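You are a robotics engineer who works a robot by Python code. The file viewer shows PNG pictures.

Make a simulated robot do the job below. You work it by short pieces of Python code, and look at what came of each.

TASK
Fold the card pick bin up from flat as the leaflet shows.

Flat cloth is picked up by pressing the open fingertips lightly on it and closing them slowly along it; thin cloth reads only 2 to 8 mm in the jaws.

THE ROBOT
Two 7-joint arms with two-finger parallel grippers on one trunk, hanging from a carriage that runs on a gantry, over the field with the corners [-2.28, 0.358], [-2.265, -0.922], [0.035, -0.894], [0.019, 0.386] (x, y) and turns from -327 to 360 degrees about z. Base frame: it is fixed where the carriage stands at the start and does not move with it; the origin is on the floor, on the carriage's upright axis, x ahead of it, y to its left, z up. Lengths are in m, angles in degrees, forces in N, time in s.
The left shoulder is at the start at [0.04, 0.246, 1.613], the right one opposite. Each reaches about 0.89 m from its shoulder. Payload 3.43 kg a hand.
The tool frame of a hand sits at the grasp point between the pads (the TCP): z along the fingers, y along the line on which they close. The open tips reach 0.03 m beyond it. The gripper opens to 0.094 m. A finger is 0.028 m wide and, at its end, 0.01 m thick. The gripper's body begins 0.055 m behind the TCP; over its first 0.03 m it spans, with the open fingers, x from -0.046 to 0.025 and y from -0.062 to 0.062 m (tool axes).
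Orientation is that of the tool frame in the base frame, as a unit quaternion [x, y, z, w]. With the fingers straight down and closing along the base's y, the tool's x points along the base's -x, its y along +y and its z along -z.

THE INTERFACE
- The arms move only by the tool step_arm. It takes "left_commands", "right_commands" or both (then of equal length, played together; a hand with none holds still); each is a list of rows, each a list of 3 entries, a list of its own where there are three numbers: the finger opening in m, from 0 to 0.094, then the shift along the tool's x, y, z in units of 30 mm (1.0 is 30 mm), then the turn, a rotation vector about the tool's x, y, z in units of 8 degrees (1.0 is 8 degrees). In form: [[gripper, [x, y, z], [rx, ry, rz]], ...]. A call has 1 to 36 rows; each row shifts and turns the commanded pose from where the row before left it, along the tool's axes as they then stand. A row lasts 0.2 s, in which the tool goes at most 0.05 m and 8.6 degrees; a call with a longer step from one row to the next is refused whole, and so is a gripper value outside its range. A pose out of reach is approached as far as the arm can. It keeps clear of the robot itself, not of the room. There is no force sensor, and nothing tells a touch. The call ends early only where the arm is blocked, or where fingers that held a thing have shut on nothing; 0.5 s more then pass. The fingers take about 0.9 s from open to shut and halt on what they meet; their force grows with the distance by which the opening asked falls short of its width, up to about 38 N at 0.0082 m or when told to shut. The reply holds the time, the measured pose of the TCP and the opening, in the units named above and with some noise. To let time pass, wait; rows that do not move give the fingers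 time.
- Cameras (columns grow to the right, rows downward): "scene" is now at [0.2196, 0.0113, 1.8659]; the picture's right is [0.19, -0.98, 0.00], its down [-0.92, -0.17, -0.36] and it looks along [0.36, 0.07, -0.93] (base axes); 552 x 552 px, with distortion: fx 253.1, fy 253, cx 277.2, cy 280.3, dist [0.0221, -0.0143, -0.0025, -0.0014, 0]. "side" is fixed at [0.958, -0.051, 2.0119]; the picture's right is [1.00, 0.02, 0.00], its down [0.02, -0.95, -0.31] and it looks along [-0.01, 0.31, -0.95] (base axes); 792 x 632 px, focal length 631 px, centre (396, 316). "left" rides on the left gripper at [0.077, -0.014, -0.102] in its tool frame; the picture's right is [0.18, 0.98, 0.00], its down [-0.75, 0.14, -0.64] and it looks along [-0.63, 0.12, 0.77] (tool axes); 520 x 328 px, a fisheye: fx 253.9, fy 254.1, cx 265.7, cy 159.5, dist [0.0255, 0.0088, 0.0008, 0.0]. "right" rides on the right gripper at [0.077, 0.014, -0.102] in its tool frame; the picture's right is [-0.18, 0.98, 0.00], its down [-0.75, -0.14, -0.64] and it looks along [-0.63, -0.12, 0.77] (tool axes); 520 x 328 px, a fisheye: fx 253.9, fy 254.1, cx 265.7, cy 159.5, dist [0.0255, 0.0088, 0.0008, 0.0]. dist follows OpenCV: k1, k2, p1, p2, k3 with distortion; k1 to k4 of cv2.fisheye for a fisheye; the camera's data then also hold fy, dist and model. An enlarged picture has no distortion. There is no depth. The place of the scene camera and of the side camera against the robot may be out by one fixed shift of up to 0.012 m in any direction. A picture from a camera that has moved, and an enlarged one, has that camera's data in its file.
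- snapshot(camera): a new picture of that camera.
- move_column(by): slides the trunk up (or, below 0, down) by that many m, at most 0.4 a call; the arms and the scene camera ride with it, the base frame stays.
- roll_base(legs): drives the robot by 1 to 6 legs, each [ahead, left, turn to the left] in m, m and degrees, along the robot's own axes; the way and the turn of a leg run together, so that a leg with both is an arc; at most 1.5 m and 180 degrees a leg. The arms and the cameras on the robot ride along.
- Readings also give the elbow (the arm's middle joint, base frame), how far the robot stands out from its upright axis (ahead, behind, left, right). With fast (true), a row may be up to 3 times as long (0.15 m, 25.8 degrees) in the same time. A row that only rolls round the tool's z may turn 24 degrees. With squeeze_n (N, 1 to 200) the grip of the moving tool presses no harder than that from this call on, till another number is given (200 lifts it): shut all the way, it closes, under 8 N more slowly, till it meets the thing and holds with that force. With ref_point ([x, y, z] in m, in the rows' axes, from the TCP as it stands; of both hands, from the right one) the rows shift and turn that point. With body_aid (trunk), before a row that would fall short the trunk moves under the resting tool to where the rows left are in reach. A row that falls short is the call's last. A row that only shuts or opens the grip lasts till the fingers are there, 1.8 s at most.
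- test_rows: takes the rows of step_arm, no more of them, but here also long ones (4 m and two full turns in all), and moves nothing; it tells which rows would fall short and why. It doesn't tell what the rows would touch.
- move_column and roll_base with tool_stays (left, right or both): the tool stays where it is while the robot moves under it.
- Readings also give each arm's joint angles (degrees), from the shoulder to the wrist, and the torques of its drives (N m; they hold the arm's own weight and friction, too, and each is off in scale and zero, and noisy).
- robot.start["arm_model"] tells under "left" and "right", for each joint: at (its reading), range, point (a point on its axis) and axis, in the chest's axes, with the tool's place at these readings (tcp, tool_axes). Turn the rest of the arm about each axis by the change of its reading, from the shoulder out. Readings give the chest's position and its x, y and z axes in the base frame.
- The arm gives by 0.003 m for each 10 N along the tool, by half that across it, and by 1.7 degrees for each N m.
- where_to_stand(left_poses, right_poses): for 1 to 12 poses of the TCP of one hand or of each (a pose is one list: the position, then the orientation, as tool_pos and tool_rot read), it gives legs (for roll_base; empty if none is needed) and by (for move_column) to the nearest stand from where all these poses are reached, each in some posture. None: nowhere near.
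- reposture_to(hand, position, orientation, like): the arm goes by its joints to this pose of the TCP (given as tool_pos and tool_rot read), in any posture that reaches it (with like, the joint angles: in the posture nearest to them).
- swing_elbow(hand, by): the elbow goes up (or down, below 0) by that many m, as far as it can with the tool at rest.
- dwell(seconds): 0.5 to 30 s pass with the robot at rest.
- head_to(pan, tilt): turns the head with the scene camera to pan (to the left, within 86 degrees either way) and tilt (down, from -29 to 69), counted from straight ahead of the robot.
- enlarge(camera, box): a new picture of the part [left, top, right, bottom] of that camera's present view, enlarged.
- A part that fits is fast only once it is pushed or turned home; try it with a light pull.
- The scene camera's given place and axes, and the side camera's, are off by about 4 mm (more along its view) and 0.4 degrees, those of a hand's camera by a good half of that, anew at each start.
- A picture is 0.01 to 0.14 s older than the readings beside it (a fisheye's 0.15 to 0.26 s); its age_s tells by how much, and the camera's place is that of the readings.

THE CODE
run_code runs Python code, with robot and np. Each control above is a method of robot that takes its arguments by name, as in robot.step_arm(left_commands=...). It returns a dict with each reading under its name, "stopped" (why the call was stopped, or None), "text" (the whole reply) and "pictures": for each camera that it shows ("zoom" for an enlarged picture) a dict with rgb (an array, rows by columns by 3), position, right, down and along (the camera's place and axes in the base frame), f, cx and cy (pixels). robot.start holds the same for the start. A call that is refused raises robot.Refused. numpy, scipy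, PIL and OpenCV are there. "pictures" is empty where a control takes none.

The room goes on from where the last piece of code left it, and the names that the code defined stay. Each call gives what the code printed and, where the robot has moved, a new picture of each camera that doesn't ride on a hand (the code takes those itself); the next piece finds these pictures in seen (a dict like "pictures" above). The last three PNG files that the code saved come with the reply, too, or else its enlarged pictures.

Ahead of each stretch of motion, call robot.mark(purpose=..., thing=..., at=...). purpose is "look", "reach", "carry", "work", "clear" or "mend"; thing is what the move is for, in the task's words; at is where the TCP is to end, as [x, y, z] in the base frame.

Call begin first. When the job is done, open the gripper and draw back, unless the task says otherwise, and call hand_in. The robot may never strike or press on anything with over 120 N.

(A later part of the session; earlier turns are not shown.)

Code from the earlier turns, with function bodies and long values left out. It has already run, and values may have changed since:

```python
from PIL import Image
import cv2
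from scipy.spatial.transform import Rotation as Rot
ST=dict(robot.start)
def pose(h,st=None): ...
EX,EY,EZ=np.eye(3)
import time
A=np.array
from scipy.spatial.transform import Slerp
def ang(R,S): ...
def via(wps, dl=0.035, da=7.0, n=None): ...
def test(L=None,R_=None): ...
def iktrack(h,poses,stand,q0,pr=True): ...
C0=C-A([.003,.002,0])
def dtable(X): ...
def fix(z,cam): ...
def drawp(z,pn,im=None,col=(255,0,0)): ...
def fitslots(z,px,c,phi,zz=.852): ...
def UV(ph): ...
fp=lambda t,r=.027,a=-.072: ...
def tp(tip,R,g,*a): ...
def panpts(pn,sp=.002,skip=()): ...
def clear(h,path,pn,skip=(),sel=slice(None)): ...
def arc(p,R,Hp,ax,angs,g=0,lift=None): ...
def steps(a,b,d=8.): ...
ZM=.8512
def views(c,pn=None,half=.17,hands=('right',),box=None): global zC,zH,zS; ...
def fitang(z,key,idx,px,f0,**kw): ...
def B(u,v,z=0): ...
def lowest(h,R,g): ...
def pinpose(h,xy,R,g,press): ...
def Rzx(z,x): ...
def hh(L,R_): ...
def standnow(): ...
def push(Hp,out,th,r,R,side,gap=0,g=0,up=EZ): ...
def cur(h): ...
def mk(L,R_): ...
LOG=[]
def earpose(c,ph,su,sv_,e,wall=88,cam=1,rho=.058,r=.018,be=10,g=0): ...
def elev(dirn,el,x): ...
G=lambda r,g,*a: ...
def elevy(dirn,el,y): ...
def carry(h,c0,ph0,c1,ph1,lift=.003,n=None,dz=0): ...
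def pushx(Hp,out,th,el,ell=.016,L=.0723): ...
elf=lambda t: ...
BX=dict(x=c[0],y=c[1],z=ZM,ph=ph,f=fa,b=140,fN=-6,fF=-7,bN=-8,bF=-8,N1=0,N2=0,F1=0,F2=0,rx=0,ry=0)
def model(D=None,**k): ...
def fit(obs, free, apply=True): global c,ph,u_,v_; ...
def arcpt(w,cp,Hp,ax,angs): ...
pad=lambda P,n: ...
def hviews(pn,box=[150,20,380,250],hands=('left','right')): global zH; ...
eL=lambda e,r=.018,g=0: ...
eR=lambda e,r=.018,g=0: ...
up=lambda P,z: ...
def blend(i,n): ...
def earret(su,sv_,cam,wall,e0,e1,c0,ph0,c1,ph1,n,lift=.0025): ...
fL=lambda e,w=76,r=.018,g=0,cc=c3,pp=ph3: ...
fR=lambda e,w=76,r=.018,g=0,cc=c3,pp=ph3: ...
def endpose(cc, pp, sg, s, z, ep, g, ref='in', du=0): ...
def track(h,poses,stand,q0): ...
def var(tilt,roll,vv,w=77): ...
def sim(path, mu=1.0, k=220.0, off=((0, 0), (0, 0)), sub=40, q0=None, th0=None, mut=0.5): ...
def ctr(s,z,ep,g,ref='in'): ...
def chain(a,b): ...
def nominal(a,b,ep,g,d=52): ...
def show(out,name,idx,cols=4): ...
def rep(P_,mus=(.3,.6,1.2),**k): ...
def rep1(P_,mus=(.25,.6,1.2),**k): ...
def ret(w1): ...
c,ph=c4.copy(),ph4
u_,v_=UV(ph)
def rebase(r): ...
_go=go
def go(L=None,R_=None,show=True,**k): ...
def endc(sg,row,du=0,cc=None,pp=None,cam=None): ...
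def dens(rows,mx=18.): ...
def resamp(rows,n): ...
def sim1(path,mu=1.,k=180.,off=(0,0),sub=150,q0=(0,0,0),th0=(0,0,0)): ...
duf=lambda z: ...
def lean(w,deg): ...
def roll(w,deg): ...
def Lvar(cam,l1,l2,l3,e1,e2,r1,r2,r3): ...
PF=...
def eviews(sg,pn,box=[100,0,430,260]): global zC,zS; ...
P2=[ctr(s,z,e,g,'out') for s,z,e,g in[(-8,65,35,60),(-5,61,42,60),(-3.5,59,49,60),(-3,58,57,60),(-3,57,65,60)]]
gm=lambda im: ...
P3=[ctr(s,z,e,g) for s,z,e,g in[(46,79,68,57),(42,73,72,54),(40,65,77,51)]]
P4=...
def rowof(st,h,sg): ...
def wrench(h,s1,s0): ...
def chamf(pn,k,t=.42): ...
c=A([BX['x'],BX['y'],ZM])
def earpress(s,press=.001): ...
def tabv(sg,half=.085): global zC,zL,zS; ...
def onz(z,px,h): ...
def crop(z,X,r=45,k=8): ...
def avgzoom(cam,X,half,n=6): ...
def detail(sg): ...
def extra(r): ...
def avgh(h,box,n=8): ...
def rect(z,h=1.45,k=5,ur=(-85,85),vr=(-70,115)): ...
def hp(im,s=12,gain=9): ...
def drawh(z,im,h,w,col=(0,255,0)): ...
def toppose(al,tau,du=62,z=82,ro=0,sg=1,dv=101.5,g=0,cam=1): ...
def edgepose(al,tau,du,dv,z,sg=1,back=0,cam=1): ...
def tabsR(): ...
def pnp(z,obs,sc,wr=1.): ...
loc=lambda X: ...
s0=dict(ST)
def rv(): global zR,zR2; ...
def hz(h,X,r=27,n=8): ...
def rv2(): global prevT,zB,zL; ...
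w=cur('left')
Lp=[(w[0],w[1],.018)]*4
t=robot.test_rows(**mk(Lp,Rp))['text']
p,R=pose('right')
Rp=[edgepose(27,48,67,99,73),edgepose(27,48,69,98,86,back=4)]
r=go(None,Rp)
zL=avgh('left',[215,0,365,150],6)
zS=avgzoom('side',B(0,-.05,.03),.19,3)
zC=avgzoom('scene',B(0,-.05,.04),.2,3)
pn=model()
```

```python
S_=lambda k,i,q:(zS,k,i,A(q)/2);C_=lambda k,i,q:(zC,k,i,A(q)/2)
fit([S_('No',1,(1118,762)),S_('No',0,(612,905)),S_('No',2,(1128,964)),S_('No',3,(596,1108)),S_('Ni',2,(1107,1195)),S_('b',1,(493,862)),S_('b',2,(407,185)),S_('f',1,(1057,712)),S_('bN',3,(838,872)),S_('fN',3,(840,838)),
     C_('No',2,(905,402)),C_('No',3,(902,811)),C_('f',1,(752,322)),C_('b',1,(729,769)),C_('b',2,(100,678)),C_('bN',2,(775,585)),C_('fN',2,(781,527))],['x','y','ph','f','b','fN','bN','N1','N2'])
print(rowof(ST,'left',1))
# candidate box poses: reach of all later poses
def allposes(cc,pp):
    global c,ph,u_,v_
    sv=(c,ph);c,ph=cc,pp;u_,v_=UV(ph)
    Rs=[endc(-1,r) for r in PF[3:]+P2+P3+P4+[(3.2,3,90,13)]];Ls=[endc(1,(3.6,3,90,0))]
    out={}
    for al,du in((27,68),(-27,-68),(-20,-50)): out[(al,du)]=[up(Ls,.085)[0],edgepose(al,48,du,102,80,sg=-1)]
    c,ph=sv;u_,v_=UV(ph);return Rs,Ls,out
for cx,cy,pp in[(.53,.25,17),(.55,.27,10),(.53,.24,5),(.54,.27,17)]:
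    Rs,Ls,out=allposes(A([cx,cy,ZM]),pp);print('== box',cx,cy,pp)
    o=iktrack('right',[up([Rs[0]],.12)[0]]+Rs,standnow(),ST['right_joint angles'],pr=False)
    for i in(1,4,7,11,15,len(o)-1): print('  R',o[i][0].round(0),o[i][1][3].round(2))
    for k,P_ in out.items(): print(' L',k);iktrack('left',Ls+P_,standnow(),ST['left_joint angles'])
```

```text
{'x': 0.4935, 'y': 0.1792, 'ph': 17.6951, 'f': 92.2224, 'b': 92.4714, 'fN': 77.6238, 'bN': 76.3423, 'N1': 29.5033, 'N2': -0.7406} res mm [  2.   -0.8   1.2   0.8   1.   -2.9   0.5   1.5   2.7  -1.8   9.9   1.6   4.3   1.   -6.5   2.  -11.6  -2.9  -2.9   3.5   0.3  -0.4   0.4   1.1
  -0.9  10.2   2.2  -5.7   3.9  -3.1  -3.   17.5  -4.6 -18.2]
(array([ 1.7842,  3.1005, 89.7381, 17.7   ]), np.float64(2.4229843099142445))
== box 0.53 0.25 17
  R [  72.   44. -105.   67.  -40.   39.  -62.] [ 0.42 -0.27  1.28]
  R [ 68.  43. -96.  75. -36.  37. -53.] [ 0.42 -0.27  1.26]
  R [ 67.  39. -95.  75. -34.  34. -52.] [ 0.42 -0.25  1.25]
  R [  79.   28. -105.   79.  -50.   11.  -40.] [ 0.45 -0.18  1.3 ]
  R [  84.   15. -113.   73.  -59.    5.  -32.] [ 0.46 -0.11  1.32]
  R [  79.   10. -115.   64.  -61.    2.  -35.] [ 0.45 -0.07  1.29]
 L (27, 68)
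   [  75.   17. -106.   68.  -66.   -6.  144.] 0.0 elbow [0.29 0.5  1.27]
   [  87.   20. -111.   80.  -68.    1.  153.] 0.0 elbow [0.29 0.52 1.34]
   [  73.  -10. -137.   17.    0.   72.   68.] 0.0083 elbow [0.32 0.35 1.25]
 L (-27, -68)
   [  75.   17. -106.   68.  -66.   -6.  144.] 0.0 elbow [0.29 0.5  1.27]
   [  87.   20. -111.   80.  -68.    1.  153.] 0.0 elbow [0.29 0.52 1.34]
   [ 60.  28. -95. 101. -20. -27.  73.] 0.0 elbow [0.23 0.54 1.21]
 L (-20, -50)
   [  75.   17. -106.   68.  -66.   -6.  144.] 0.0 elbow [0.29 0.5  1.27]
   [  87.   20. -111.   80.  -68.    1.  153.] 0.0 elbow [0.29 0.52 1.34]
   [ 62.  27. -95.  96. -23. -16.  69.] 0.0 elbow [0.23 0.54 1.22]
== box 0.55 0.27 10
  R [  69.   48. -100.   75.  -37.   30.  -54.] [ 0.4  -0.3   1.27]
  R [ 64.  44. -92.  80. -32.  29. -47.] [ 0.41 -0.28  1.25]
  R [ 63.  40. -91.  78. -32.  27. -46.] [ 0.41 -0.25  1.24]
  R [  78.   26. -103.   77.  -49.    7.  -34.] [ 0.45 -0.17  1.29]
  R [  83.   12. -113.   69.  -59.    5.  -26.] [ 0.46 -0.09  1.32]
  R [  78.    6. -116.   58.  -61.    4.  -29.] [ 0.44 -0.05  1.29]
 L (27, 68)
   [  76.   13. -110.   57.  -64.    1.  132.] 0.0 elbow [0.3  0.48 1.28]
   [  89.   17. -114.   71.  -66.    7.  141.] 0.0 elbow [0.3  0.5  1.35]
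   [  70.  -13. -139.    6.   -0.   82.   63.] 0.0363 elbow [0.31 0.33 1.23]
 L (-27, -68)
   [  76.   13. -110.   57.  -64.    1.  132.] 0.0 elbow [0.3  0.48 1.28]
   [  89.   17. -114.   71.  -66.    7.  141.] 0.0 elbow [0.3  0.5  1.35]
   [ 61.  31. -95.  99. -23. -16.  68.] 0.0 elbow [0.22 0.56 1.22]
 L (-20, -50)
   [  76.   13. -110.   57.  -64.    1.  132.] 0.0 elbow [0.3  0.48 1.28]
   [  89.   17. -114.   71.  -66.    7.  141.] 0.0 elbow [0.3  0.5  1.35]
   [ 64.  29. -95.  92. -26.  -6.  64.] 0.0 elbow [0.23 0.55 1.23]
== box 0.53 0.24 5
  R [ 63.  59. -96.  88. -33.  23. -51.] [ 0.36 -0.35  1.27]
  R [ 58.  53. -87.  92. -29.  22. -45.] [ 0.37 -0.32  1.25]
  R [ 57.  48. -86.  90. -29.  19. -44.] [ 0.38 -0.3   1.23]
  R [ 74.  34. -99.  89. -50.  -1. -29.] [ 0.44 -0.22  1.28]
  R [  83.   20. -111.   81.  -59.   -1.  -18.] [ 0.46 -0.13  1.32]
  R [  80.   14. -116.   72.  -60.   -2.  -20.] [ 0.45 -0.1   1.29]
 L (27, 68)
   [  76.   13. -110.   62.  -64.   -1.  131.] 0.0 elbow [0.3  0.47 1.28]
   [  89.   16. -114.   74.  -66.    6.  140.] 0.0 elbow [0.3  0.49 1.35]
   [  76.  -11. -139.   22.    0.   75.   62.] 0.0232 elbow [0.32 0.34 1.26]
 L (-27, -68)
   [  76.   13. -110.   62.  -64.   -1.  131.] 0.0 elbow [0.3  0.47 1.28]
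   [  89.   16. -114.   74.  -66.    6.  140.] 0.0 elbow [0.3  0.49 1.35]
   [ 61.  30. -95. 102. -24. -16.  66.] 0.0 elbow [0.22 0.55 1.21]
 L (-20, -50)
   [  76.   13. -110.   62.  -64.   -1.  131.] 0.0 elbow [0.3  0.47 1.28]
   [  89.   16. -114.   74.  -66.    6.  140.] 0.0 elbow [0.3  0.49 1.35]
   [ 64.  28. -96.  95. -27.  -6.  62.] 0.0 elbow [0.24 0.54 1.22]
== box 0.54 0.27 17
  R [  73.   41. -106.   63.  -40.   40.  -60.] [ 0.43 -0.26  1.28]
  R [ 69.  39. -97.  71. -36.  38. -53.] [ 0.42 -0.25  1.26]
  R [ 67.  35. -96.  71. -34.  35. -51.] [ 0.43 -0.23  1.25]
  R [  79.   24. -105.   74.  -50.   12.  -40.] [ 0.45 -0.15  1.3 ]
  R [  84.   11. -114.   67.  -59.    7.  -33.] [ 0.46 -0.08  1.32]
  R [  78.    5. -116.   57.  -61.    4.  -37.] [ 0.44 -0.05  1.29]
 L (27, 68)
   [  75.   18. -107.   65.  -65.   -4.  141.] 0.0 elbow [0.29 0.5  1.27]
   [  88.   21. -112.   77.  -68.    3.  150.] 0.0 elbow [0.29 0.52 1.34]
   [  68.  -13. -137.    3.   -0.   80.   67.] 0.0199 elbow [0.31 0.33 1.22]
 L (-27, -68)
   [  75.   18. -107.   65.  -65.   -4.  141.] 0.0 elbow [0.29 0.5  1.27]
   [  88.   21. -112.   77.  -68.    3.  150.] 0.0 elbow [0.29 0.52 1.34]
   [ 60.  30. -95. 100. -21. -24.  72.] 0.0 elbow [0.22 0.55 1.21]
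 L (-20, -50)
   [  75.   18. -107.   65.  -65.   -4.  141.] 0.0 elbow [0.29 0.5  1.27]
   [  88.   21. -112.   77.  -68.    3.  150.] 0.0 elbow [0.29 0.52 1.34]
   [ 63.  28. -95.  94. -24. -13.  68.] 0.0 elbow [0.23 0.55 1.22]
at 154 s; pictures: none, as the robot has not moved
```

```python
fit([S_('No',1,(1118,762)),S_('No',0,(612,905)),S_('No',2,(1128,964)),S_('No',3,(596,1108)),S_('Ni',2,(1107,1195)),S_('b',1,(493,862)),S_('b',2,(407,185)),S_('f',1,(1057,712)),S_('bN',3,(838,872)),S_('fN',3,(840,838)),
     C_('No',2,(905,402)),C_('No',3,(902,811)),C_('f',1,(752,322)),C_('b',1,(729,769)),C_('b',2,(100,678)),C_('bN',3,(775,585)),C_('fN',3,(781,527))],['x','y','ph','f','b','fN','bN','N1','N2'])
print(rowof(ST,'left',1))
for s in LOG[-24:]:
    if 119<s['time']<136: print(s['time'],rowof(s,'left',1))
full=[tuple(map(float,r)) for r in PF[1:]+P2[1:]+P3+P4]
for mu in(.6,1.,1.5):
    print('mu',mu)
    for o in sim1(full,mu,k=A([180,400,400]),q0=(29,0,0),th0=(33,0,0)): print('  row',o[5].round(0),'q',np.degrees(o[0][3:]).round(0),'F',o[1].round(1),'d',round(o[2]))
```

```text
{'x': 0.4923, 'y': 0.1794, 'ph': 17.6324, 'f': 84.4781, 'b': 91.9543, 'fN': 77.0275, 'bN': 75.4861, 'N1': 28.9127, 'N2': -0.6796} res mm [  0.6  -1.   -0.3   0.4  -0.2  -2.6  -0.7   1.6   1.6  -1.1   7.6   1.5   2.3   0.8   2.9  -1.2 -14.   -1.9   0.6   0.3  -0.1   1.1  -0.3   2.7
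  -1.2   2.1   1.4  -3.8   2.9  -1.5   0.6   0.3  -0.4   1.5]
(array([ 2.3862,  3.1005, 89.7383, 17.7   ]), np.float64(3.4182161695070468))
120.0 (array([-180.6847,  -49.6935,   55.0648,   60.4   ]), np.float64(-29.212298229064434))
123.3 (array([-1.5405, 96.6216, 34.0073, 60.4   ]), np.float64(6.161523281755297))
125.3 (array([20.7315, 75.1091, 64.1188, 60.5   ]), np.float64(7.156931849597222))
126.3 (array([21.7164, 76.5553, 74.0476, 52.8   ]), np.float64(5.962812670199053))
130.3 (array([19.3258, 78.03  , 66.7805, 56.8   ]), np.float64(5.585188360219499))
131.8 (array([16.2278, 76.7259, 66.801 , 56.6   ]), np.float64(4.736763142272352))
133.0 (array([17.5346, 74.6025, 68.422 , 56.7   ]), np.float64(6.815505493602613))
134.0 (array([17.9953, 53.453 , 82.555 , 47.3   ]), np.float64(5.702370258704965))
135.4 (array([ 8.2353, 22.9002, 89.965 , 29.5   ]), np.float64(6.366566203566751))
mu 0.6
  row [-156.   22.   50.   60.] q [29. -0. -0.] F [0. 0. 0. 0.] d 56
  row [-134.   52.   46.   60.] q [39.  0.  0.] F [ 0.3  0.  -0.1  0.3] d 53
  row [-104.   78.   42.   60.] q [54.  1.  1.] F [ 0.7  0.  -0.4  0.8] d 50
  row [-67.  93.  38.  60.] q [69.  3.  2.] F [ 1.1  0.  -0.9  0.9] d 48
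  row [-28.  99.  35.  60.] q [83.  6.  5.] F [ 1.4  0.  -1.5  0.8] d 46
  row [ 2. 94. 34. 60.] q [93. 11.  9.] F [ 2.2  0.  -1.6 -1.9] d 44
  row [15. 85. 34. 60.] q [96. 17. 15.] F [ 3.2  0.  -1.4 -3.5] d 41
  row [15. 83. 42. 60.] q [98. 18. 16.] F [ 3.7  0.  -1.3 -4.1] d 38
  row [19. 79. 49. 60.] q [98. 25. 22.] F [ 5.1  0.  -0.5 -5.9] d 37
  row [22. 74. 57. 60.] q [99. 32. 26.] F [ 6.1  0.   0.1 -6.6] d 37
  row [24. 70. 65. 60.] q [100.  40.  29.] F [ 6.7  0.   0.4 -6.9] d 37
  row [20. 68. 68. 57.] q [96. 45. 35.] F [ 7.3  0.   1.5 -7.4] d 37
  row [16. 65. 72. 54.] q [93. 51. 41.] F [ 7.9  0.   2.  -7.7] d 37
  row [15. 59. 77. 51.] q [92. 59. 47.] F [ 8.3  0.   2.4 -8. ] d 37
  row [19. 51. 83. 47.] q [96. 67. 51.] F [ 8.5  0.   2.  -8.8] d 38
  row [19. 43. 88. 45.] q [97. 74. 56.] F [ 8.2  0.   2.6 -9.2] d 41
  row [17. 34. 90. 42.] q [93. 78. 63.] F [ 7.   0.   3.1 -7.5] d 52
  row [14. 26. 90. 36.] q [90. 82. 69.] F [ 6.6  0.5  3.2 -7. ] d 57
  row [10. 21. 90. 29.] q [90. 86. 73.] F [ 6.8  1.6  3.3 -7.1] d 58
  row [ 7. 19. 90. 22.] q [89. 88. 79.] F [ 7.1  3.   3.2 -6.5] d 57
  row [ 3. 18. 90. 14.] q [89. 90. 85.] F [ 9.5  6.6  2.7 -6.2] d 57
mu 1.0
  row [-156.   22.   50.   60.] q [29. -0. -0.] F [0. 0. 0. 0.] d 56
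  row [-134.   52.   46.   60.] q [39.  0.  0.] F [ 0.3  0.  -0.   0.4] d 53
  row [-104.   78.   42.   60.] q [54.  1.  1.] F [ 0.7  0.  -0.2  1. ] d 50
  row [-67.  93.  38.  60.] q [69.  3.  2.] F [ 1.1  0.  -0.7  1.4] d 48
  row [-28.  99.  35.  60.] q [83.  6.  5.] F [ 1.4  0.  -1.5  1.1] d 46
  row [ 2. 94. 34. 60.] q [92. 12. 10.] F [ 2.3  0.  -1.4 -2.5] d 44
  row [15. 85. 34. 60.] q [93. 20. 18.] F [ 3.8  0.  -0.6 -5.1] d 43
  row [15. 83. 42. 60.] q [92. 25. 22.] F [ 4.6  0.   0.3 -6.4] d 43
  row [19. 79. 49. 60.] q [93. 31. 26.] F [ 5.4  0.   0.4 -6.4] d 42
  row [22. 74. 57. 60.] q [95. 37. 29.] F [ 5.8  0.   0.5 -6.4] d 42
  row [24. 70. 65. 60.] q [96. 42. 33.] F [ 6.2  0.   0.7 -6.4] d 42
  row [20. 68. 68. 57.] q [92. 47. 39.] F [ 6.6  0.   1.7 -6.7] d 42
  row [16. 65. 72. 54.] q [88. 53. 44.] F [ 7.1  0.   1.9 -6.9] d 42
  row [15. 59. 77. 51.] q [87. 59. 49.] F [ 7.4  0.   2.1 -7.1] d 43
  row [19. 51. 83. 47.] q [91. 66. 53.] F [ 7.6  0.   2.  -7.6] d 43
  row [19. 43. 88. 45.] q [95. 73. 57.] F [ 7.7  0.   2.2 -8.7] d 44
  row [17. 34. 90. 42.] q [99. 82. 59.] F [  7.7   0.    2.9 -10.6] d 45
  row [14. 26. 90. 36.] q [94. 85. 66.] F [ 6.9  0.   3.3 -9.1] d 53
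  row [10. 21. 90. 29.] q [90. 89. 70.] F [ 6.7  0.3  3.5 -8.7] d 58
  row [ 7. 19. 90. 22.] q [90. 91. 76.] F [ 7.   2.   3.4 -9.2] d 57
  row [ 3. 18. 90. 14.] q [89. 93. 82.] F [  9.4   6.1   2.8 -10.4] d 56
mu 1.5
  row [-156.   22.   50.   60.] q [29. -0. -0.] F [0. 0. 0. 0.] d 56
  row [-134.   52.   46.   60.] q [39.  0.  0.] F [0.3 0.  0.1 0.5] d 53
  row [-104.   78.   42.   60.] q [54.  1.  1.] F [0.7 0.  0.  1.3] d 50
  row [-67.  93.  38.  60.] q [69.  3.  2.] F [ 1.1  0.  -0.7  1.4] d 48
  row [-28.  99.  35.  60.] q [83.  6.  5.] F [ 1.4  0.  -1.5  1.2] d 46
  row [ 2. 94. 34. 60.] q [92. 12. 10.] F [ 2.3  0.  -1.4 -2.5] d 44
  row [15. 85. 34. 60.] q [93. 20. 18.] F [ 3.7  0.  -0.7 -4.9] d 43
  row [15. 83. 42. 60.] q [92. 25. 22.] F [ 4.7  0.   0.3 -6.4] d 43
  row [19. 79. 49. 60.] q [93. 31. 26.] F [ 5.4  0.   0.4 -6.4] d 43
  row [22. 74. 57. 60.] q [94. 37. 29.] F [ 5.8  0.   0.5 -6.4] d 42
  row [24. 70. 65. 60.] q [96. 42. 33.] F [ 6.2  0.   0.7 -6.4] d 42
  row [20. 68. 68. 57.] q [92. 47. 39.] F [ 6.7  0.   1.7 -6.8] d 42
  row [16. 65. 72. 54.] q [88. 53. 44.] F [ 7.1  0.   1.9 -6.9] d 42
  row [15. 59. 77. 51.] q [87. 59. 49.] F [ 7.4  0.   2.1 -7.1] d 43
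  row [19. 51. 83. 47.] q [91. 66. 53.] F [ 7.6  0.   2.  -7.6] d 43
  row [19. 43. 88. 45.] q [95. 73. 57.] F [ 7.7  0.   2.2 -8.7] d 44
  row [17. 34. 90. 42.] q [99. 82. 59.] F [  7.8   0.    2.8 -10.8] d 45
  row [14. 26. 90. 36.] q [101.  91.  62.] F [  7.5   0.    4.  -12.9] d 48
  row [10. 21. 90. 29.] q [95. 93. 67.] F [  6.8   0.    3.9 -11.6] d 54
  row [ 7. 19. 90. 22.] q [90. 96. 71.] F [  6.8   0.3   3.9 -11.8] d 56
  row [ 3. 18. 90. 14.] q [89. 98. 77.] F [  9.3   5.2   3.1 -14.1] d 56
at 154 s; pictures: none, as the robot has not moved
```

```python
fit([S_('No',1,(1118,762)),S_('No',0,(612,905)),S_('No',2,(1128,964)),S_('No',3,(596,1108)),S_('Ni',2,(1107,1195)),S_('b',1,(493,862)),S_('b',2,(407,185)),S_('f',1,(1057,712)),S_('fN',3,(840,838)),
     C_('No',2,(905,402)),C_('No',3,(902,811)),C_('f',1,(752,322)),C_('b',1,(729,769)),C_('b',2,(100,678)),C_('bN',3,(775,585)),C_('fN',3,(781,527))],['x','y','ph','f','b','fN','bN','N1','N2'])
print(C0)
z=fix(robot.start['pictures']['side'],'side');Image.fromarray(cv2.resize(drawp(z,model(x=.55,y=.26,ph=10)),None,fx=1.6,fy=1.6)).save('a.png')
```

```text
{'x': 0.4945, 'y': 0.1804, 'ph': 16.8744, 'f': 85.1764, 'b': 87.4118, 'fN': 76.9423, 'bN': 77.1986, 'N1': 28.647, 'N2': 0.3298} res mm [ 1.7 -0.5  0.6 -1.2  0.2 -1.6 -0.6  0.4  0.6 -0.4  1.9  1.6 -0.   0.   3.2 -0.4  1.   0.4  0.8  1.2 -1.6  2.4 -0.3  2.1 -0.2  0.9  1.3  0.3 -0.5
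  1.2 -0.7  1.7]
[0.8508 0.3176 0.851 ]
at 154 s; pictures: a.png
```

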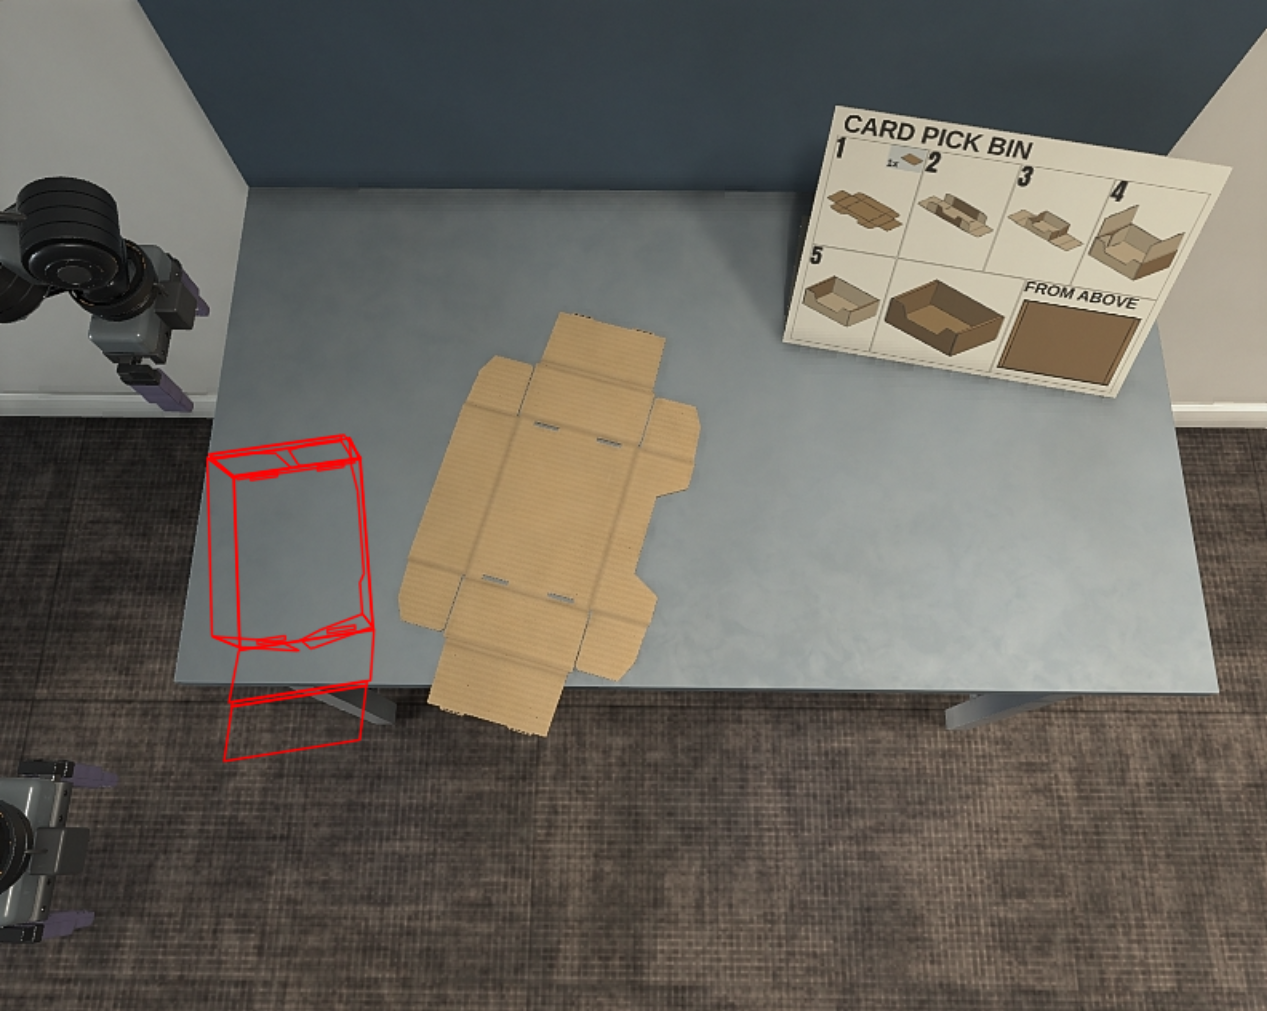

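```python
c5=A([.552,.258,ZM]);ph5=10.;DUN=.009
w=cur('left');L0=[(w[0],w[1],0)]*4
Lc=[(a[0],a[1],0) for a in carry('left',c,ph,c5,ph5,lift=.005,n=7,dz=0)]
Lp=L0+Lc
eN=lambda r:endc(-1,r,DUN,c5,ph5)
r0=cur('right');tgt=eN((-176,32,50,60));hi=eN((-176,118,50,60))
sl=Slerp([0,1],Rot.from_matrix([r0[1],tgt[1]]))
w1=(r0[0]-.035*r0[1][:,2]+EZ*.004,r0[1],0.0)
w2=tp(B(.05,-.02,.135),sl(.6).as_matrix(),.05)
w3=tp(hi[0]+.03*hi[1][:,2],sl(.9).as_matrix(),.06)
print(ang(r0[1],tgt[1]))
Rp=via([r0,w1,w2,w3,tgt],dl=.036,da=8);print(len(Rp),len(Lp))
hh(Lp,Rp);test(Lp,Rp)
Lq=Lp+[Lp[-1]]*(len(Rp)-len(Lp))
for a,b in zip(Lq,Rp):
    M=a[1]@w[1].T;cc=a[0]+M@(c-w[0]);pp=ph+np.degrees(np.arctan2(M[1,0],M[0,0]));print(np.round(b[0],3),end=' ');clear('right',[b],model(x=cc[0],y=cc[1],z=cc[2],ph=pp))
iktrack('left',[Lp[-1]],standnow(),ST['left_joint angles'])
```

```text
68.87798129218523
15 11
hand-hand [19, 17, 22, 32, 40, 54, 84, 132, 186, 239, 283, 305, 308, 309, 310]
rows [15, 15] every row is in reach
[0.561 0.269 0.997] right 43f/117
[0.561 0.251 1.002] right 48f/120
[0.56  0.233 1.005] right 57f/120
[0.559 0.214 1.007] right -/120
[0.557 0.193 1.009] right -/118
[0.557 0.171 1.01 ] right -/115
[0.558 0.145 1.01 ] right 51fN/113
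[0.566 0.107 1.009] right 46fN/112
[0.578 0.064 1.007] right 49Ni/122
[0.593 0.021 1.004] right 27Ni/143
[ 0.606 -0.014  1.   ] right 54Ni/162
[ 0.614 -0.035  0.995] right -/170
[ 0.615 -0.039  0.985] right 59Ni/165
[ 0.614 -0.039  0.951] right 31Ni/139
[ 0.614 -0.039  0.906] right 20Ni/111
   [  76.   12. -109.   56.  -64.    0.  133.] 0.0 elbow [0.3  0.47 1.28]
at 154 s; pictures: scene, side
```

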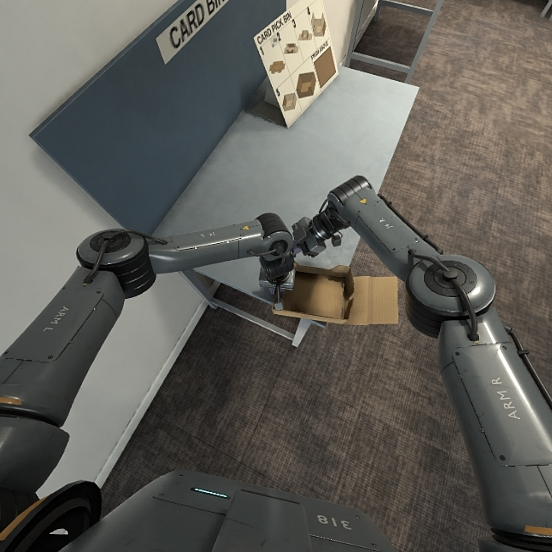

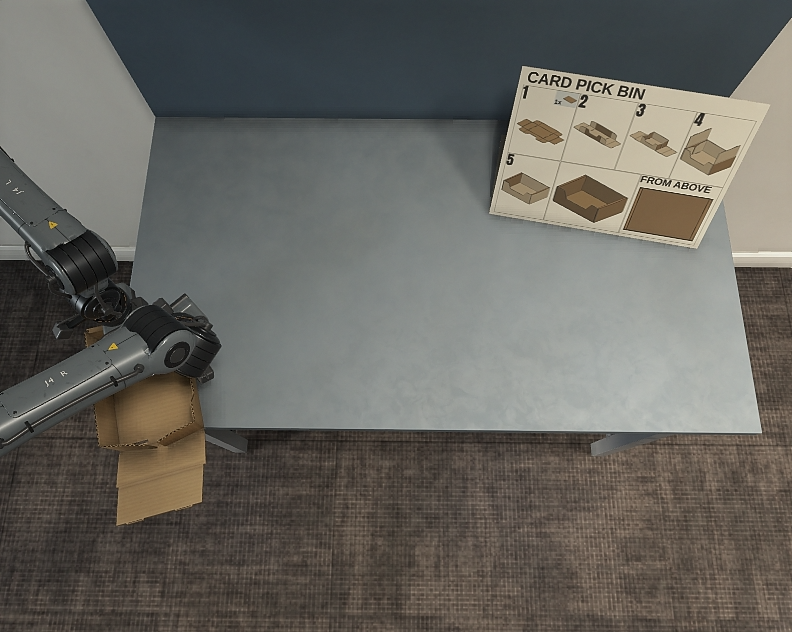

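```python
Lp=L0+L0[:1]+Lc
hi=eN((-158,120,50,60));w3=tp(hi[0]+.03*hi[1][:,2],sl(.85).as_matrix(),.06);tgt=eN((-176,34,50,60))
Rp=via([r0,w1,w2,w3,eN((-180,80,50,60)),tgt],dl=.036,da=8)
hh(Lp,Rp);clear('right',Rp[9:],model(x=c5[0],y=c5[1],ph=ph5))
robot.mark(purpose='carry',thing='card pick bin, fully onto the bench',at=[float(x) for x in Lp[-1][0]])
r=go(Lp,Rp,squeeze_n=16);extra(r)
BX.update(x=c5[0],y=c5[1],ph=ph5);c=c5.copy();ph=ph5;u_,v_=UV(ph)
def look():
    global zS,zC
    zS=avgzoom('side',B(0,-.05,.03),.19,3);zC=avgzoom('scene',B(0,-.05,.04),.2,3);pn=model()
    Image.fromarray(cv2.resize(drawp(zS,pn),None,fx=2,fy=2,interpolation=cv2.INTER_CUBIC)).save('a.png');Image.fromarray(cv2.resize(drawp(zC,pn),None,fx=2,fy=2,interpolation=cv2.INTER_CUBIC)).save('b.png');hviews(pn,box=[100,0,430,260])
look()
```

```text
hand-hand [19, 18, 21, 31, 39, 49, 71, 110, 157, 205, 249, 284, 306, 313, 310]
right 34Ni/129 37Ni/146 53Ni/159 51Ni/157 27Ni/137 18Ni/112
t 158.1 base [0.0156, 0.0993, 14.7] chest [0.0198, 0.0997, 1.3692]
left [0.534, 0.3623, 0.8829] g 0.0136 q [70.6, 12.8, -97.0, 53.1, -69.5, -8.2, 126.3] tq [15.01, -2.35, 8.21, -0.48, -0.13, 0.2, 0.04] el [0.2916, 0.4721, 1.2517]
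right [0.6141, -0.0402, 0.9093] g 0.0605 q [74.1, 48.2, -111.9, 69.5, -32.6, 35.6, -54.1] tq [20.07, 3.46, 8.27, -1.0, 0.79, 0.55, 0.1] el [0.4074, -0.294, 1.2877]
 err left [-0.1 -0.3  0.2] mm [-0.2 -0.   0.3]
 err right [ 0.6 -1.1  1.1] mm [ 0.  -0.   0.1]
['time: 158.1']
at 158 s; pictures: scene, side, a.png, b.png, c.png
```

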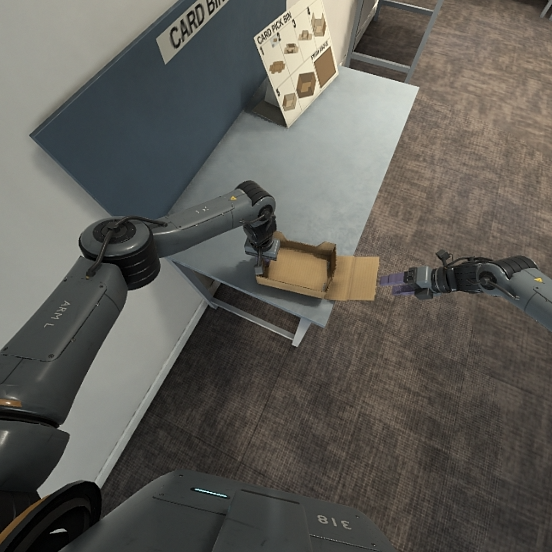

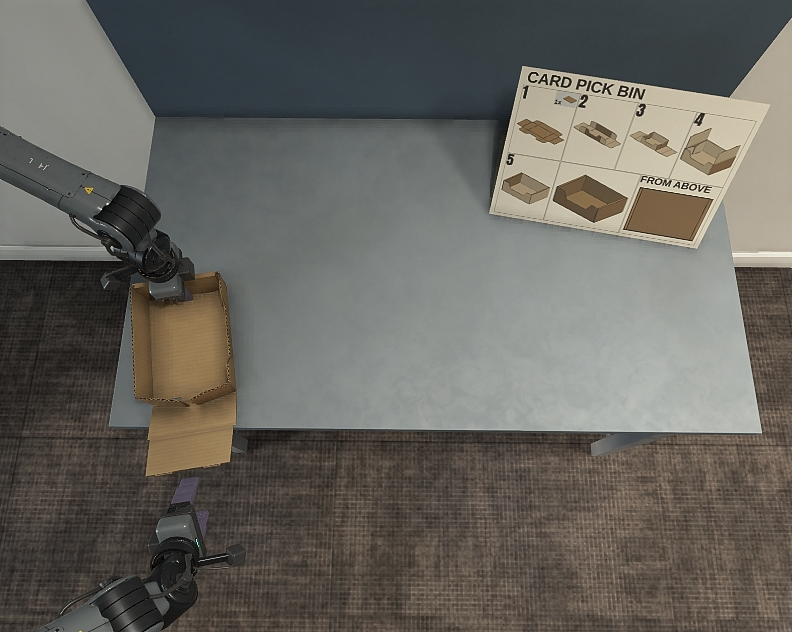

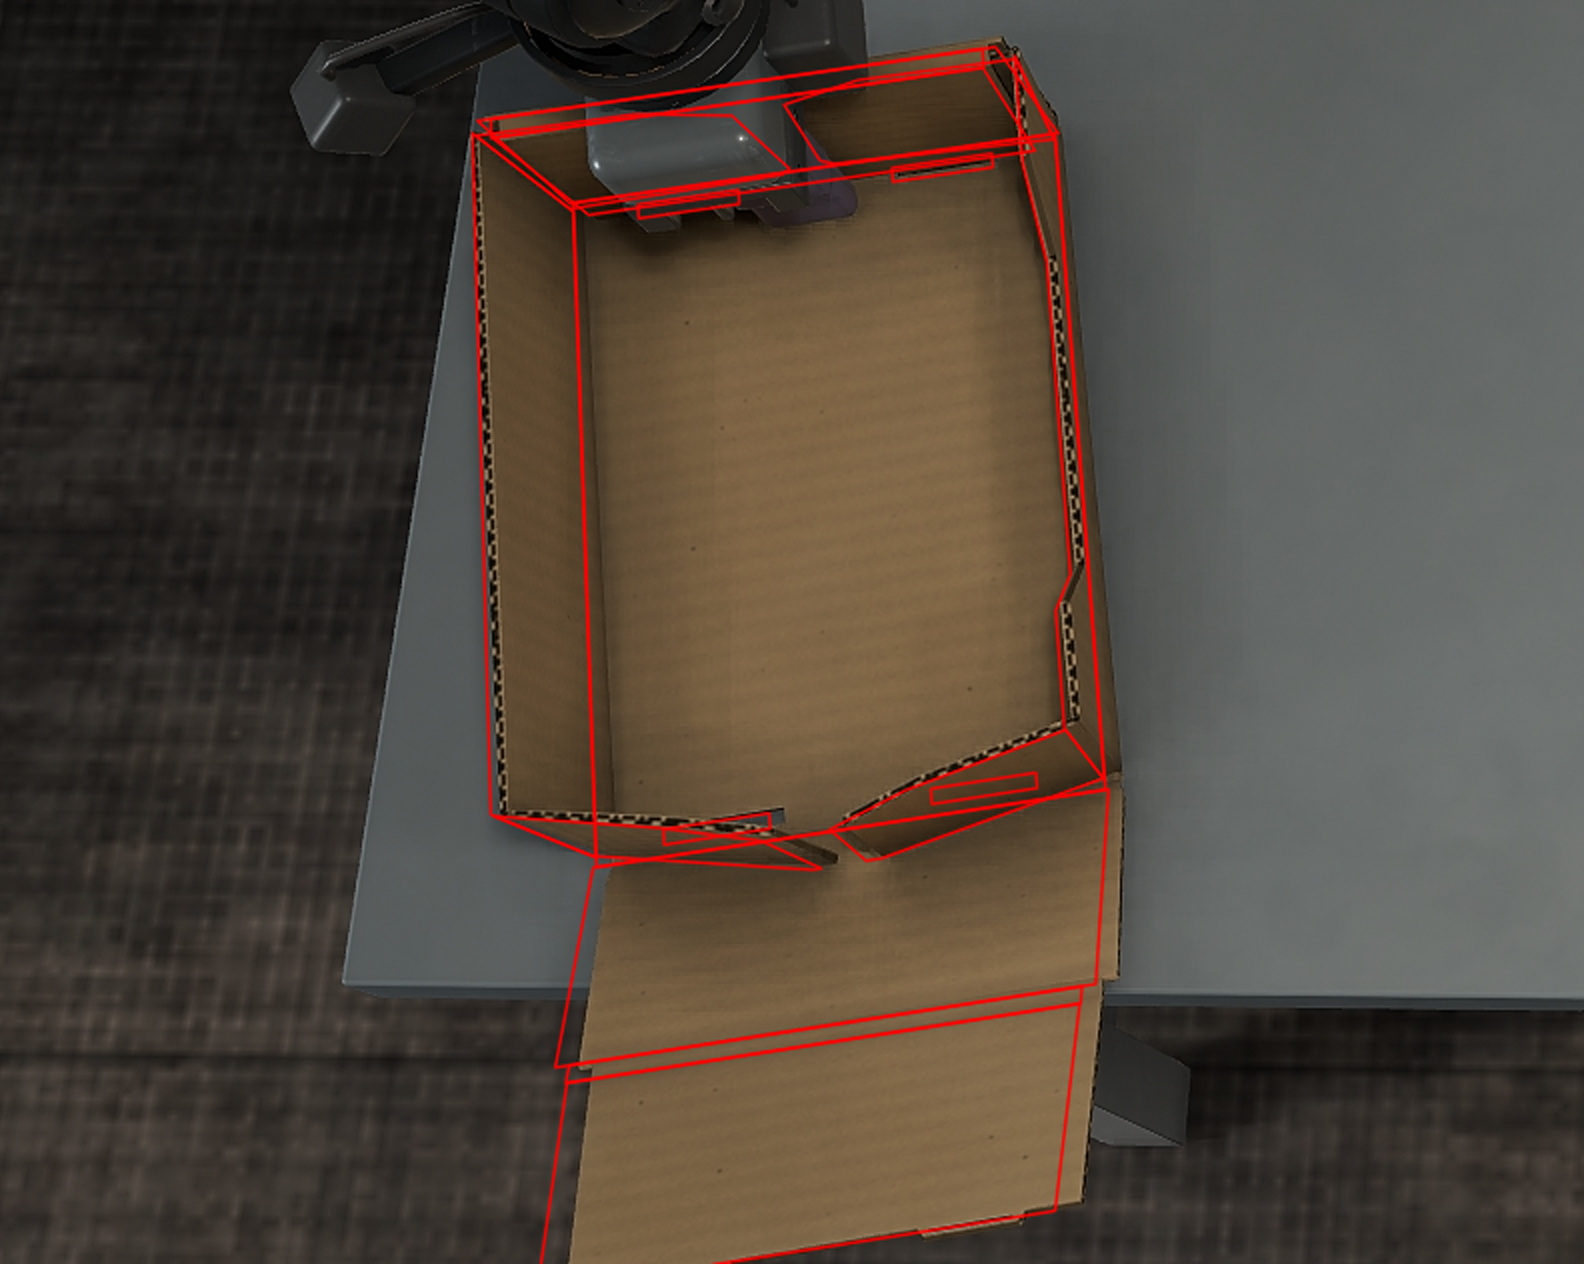

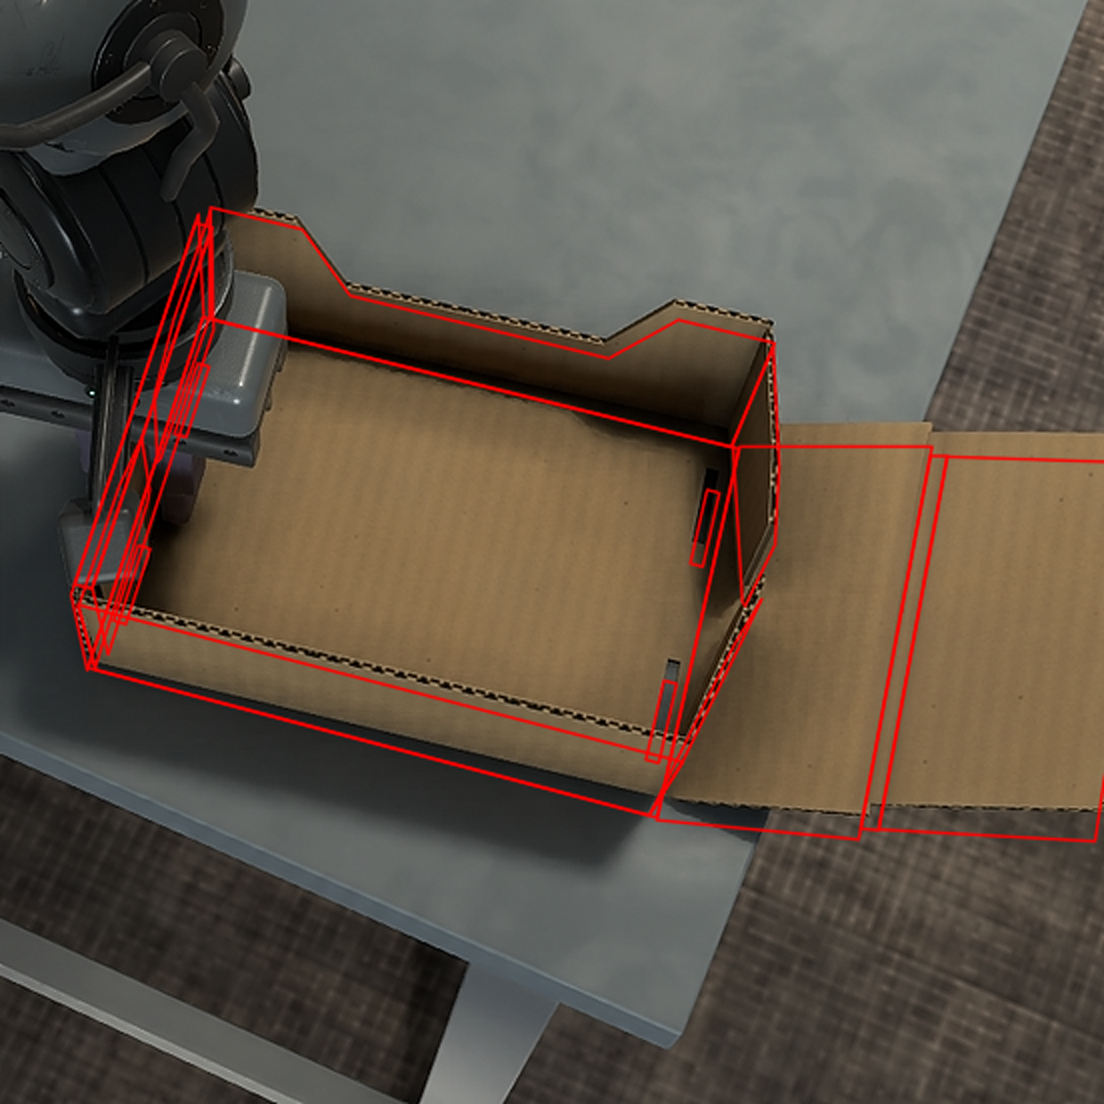

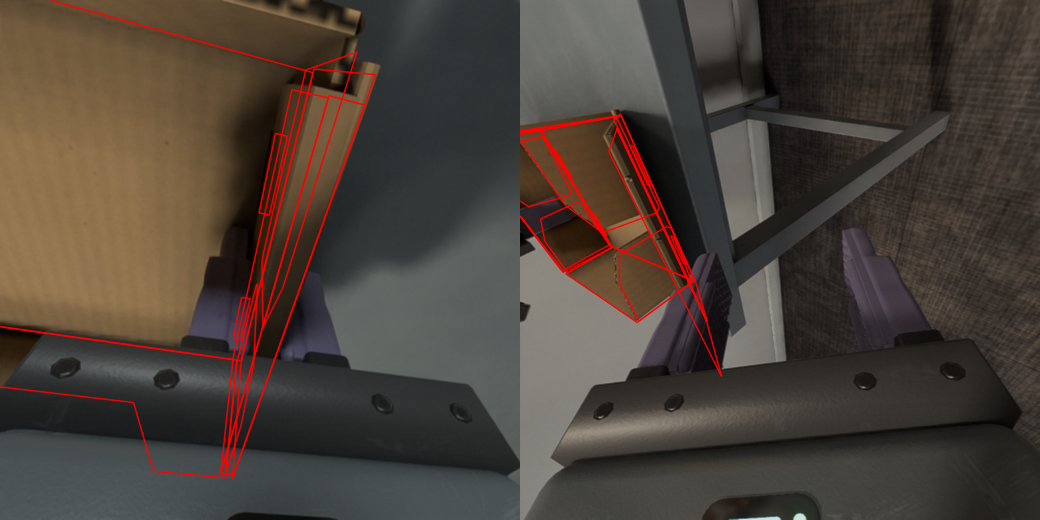

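```python
ob=[S_('No',1,(1123,785)),S_('No',0,(611,868)),S_('No',2,(1118,977)),S_('No',3,(578,1068)),S_('Ni',2,(1083,1201)),S_('b',1,(503,812)),S_('b',2,(478,132)),S_('f',1,(1075,718)),S_('f',2,(1066,602)),S_('f',3,(1079,565)),S_('f',4,(1052,259)),S_('f',6,(1015,48)),S_('fN',3,(845,822)),S_('Fo',2,(1001,39)),S_('Fo',3,(483,118)),S_('slot-1-1',0,(784,808)),
     C_('No',2,(931,423)),C_('No',3,(868,813)),C_('f',1,(771,322)),C_('f',2,(676,301)),C_('f',3,(604,340)),C_('f',4,(347,285)),C_('b',1,(683,741)),C_('b',2,(78,597)),C_('bN',3,(763,578)),C_('fN',3,(773,522)),C_('slot-1-1',0,(668,660)),C_('slot1-1',0,(692,543)),C_('slot1-1',1,(706,467))]
fit(ob,['x','y','ph','f','b','fN','bN','N1','N2','F1','z','rx','ry'],apply=False)
fit(ob,['x','y','ph','f','b','fN','bN','N1','N2','F1'])
zR=avgh('right',[130,20,260,150],4);Image.fromarray(cv2.resize(np.hstack([gm(gm(zR['rgb'])),drawp(zR,model())]),None,fx=1.5,fy=1.5)).save('c.png')
print(rowof(ST,'left',1),rowof(ST,'right',-1))
```

```text
{'x': 0.5565, 'y': 0.2587, 'ph': 10.9743, 'f': 86.3315, 'b': 86.7098, 'fN': 77.325, 'bN': 77.6954, 'N1': 27.4794, 'N2': 0.6536, 'F1': 90.1195, 'z': 0.8536, 'rx': -0.7098, 'ry': 0.0439} res mm [ 0.8 -2.  -0.6 -0.7 -0.1 -0.9 -0.4 -0.3 -0.1  0.   0.4 -0.6 -0.4 -0.   0.6 -1.1  0.1 -1.4  0.9 -0.6  0.5 -1.9  0.6 -0.5 -0.2 -0.7  0.5 -0.5  0.5
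  0.4  0.4  0.1  1.2  0.2  0.2  1.4  0.5  0.7 -0.1  0.7  1.1  0.7 -0.1 -0.1  2.   0.6  0.7  0.3  0.2 -0.5  0.7  1.6  0.5  0.5  0.6  0.4  1.1  1.2]
{'x': 0.5563, 'y': 0.2592, 'ph': 11.0138, 'f': 85.8613, 'b': 86.8874, 'fN': 77.6056, 'bN': 77.7217, 'N1': 28.7491, 'N2': -0.3291, 'F1': 89.4897} res mm [ 1.6 -1.9  0.8 -0.5  0.6 -1.4  0.8 -0.8  0.8 -0.4  2.3  0.7  0.   0.8  2.1 -0.1  1.5 -0.4  1.9 -0.   1.1 -1.5  1.2  0.1  1.3 -0.3  0.5 -0.6  0.7
  0.5  1.6  0.3 -0.6  1.4 -1.5  2.2  0.1  2.2 -0.3  2.   0.6  2.  -0.2  0.6  1.7  1.8  1.2  0.8 -0.5  1.1 -0.2  2.7 -0.7  1.7 -0.7  1.8 -0.2  2.7]
(array([ 2.6949,  1.7002, 89.7718, 13.6   ]), np.float64(-2.219186026744787)) (array([-177.6703,   35.1297,   49.9709,   60.5   ]), np.float64(-0.16953641160531996))
at 158 s; pictures: c.png
```

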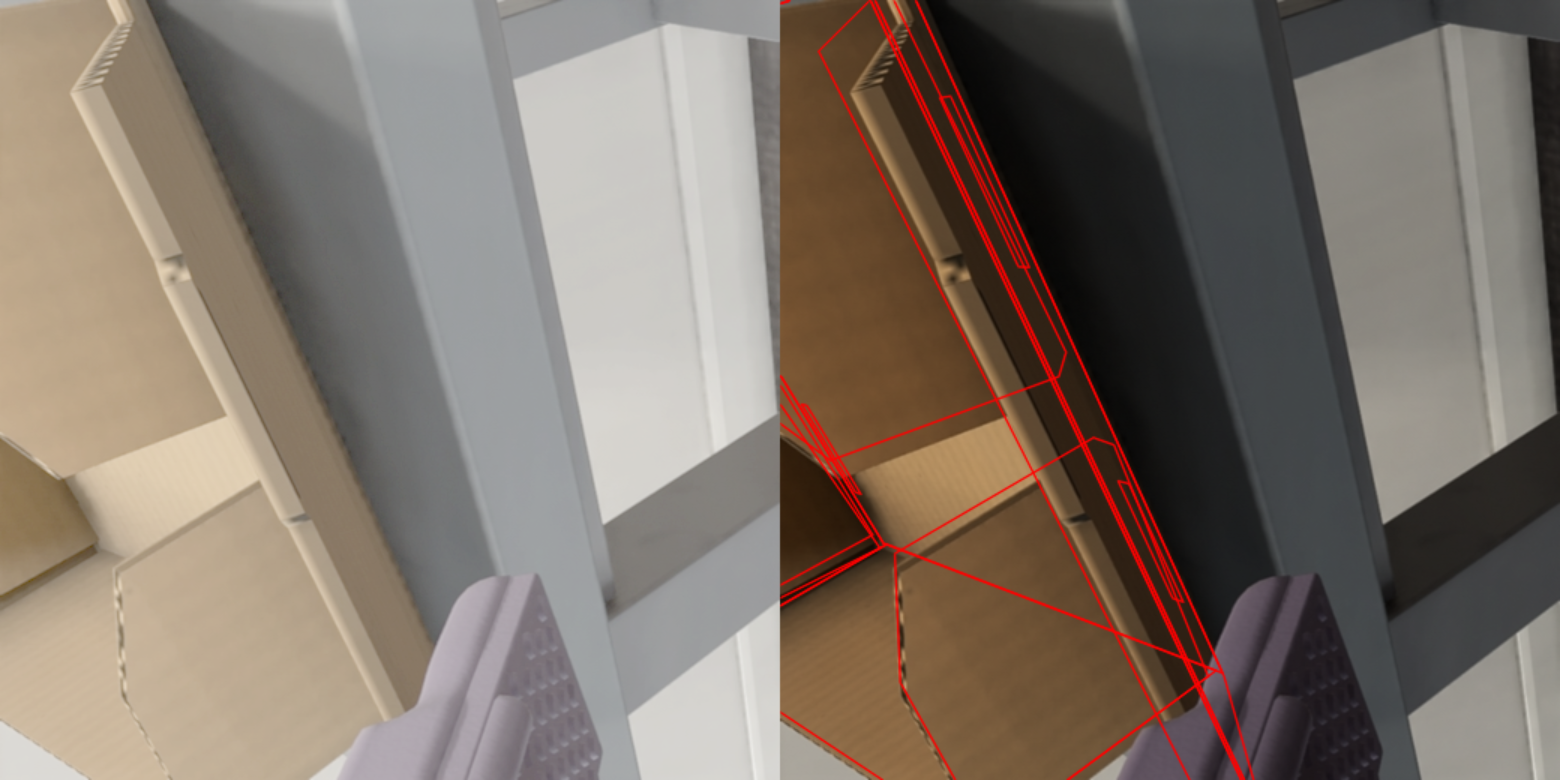

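```python
DUN=.007
rowsA=resamp([(-176,34,50,60),(-154,36,49,60)]+PF[3:8],9)+P2[:4]+[(21.5,70,64.5,60)]
Rp=[endc(-1,r_,DUN*min(1,(i+1)/4)) for i,r_ in enumerate(rowsA)]
rep1([(-176,34,50,60)]+rowsA,mus=(.6,1.2),k=A([180,400,400]),q0=(29,0,0),th0=(33,0,0))
clear('right',Rp,model(),skip=('No','Nt','Ni'));test(None,Rp)
```

```text
1 [-154.   36.   49.   60.] a 29 b  0   0 d 60 F0.0 0.0 (0.0 0.0) | a 29 b  0   0 d 60 F0.0 0.0 (0.0 0.0)
2 [-137.   49.   46.   60.] a 37 b  0   0 d 53 F0.3 0.0 (-0.3 0.1) | a 37 b  0   0 d 53 F0.3 0.0 (-0.5 -0.1)
3 [-121.   64.   44.   60.] a 45 b  0   0 d 50 F0.5 0.0 (-0.3 0.5) | a 45 b  0   0 d 50 F0.5 0.0 (-0.3 0.5)
4 [-104.   78.   42.   60.] a 54 b  0   0 d 50 F0.7 0.0 (-0.4 0.8) | a 54 b  0   0 d 50 F0.7 0.0 (-0.1 1.1)
5 [-84.  88.  40.  60.] a 62 b  1   0 d 49 F1.0 0.0 (-0.6 0.9) | a 63 b  1   0 d 49 F1.0 0.0 (-0.4 1.4)
6 [-63.  94.  38.  60.] a 70 b  3   2 d 47 F1.2 0.0 (-1.3 -0.1) | a 70 b  3   2 d 47 F1.2 0.0 (-1.1 0.3)
7 [-41.  98.  36.  60.] a 78 b  5   4 d 46 F1.4 0.0 (-1.4 -0.1) | a 78 b  5   3 d 46 F1.4 0.0 (-1.4 0.4)
8 [-20.  98.  35.  60.] a 85 b  7   5 d 45 F1.7 0.0 (-1.6 -0.6) | a 86 b  6   5 d 45 F1.6 0.0 (-1.6 -0.2)
9 [ 2. 94. 34. 60.] a 92 b 10   9 d 44 F2.2 0.0 (-1.5 -2.0) | a 91 b 11   9 d 44 F2.3 0.0 (-1.4 -2.6)
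10 [ 9. 90. 35. 60.] a 94 b 14  12 d 42 F2.7 0.0 (-1.5 -2.8) | a 91 b 16  14 d 43 F3.2 0.0 (-0.8 -4.4)
11 [15. 83. 42. 60.] a 96 b 19  16 d 38 F3.7 0.0 (-1.2 -4.2) | a 91 b 24  22 d 42 F4.6 0.0 (0.0 -6.1)
12 [19. 79. 49. 60.] a 97 b 25  21 d 37 F5.1 0.0 (-0.4 -5.9) | a 92 b 30  26 d 42 F5.4 0.0 (0.4 -6.4)
13 [22. 74. 57. 60.] a 98 b 32  26 d 37 F6.0 0.0 (0.1 -6.6) | a 94 b 37  29 d 42 F5.8 0.0 (0.5 -6.4)
14 [22. 70. 64. 60.] a 97 b 40  30 d 37 F6.8 0.0 (0.9 -7.1) | a 93 b 43  34 d 42 F6.3 0.0 (1.0 -6.5)
right -/96 -/95 -/99 -/91 -/82 -/73 48fN/68 28fN/67 6fN/62 0fN/58 0fN/55 0fN/54 0fN/54 0fN/54
rows [14] every row is in reach
at 158 s; pictures: scene, side
```

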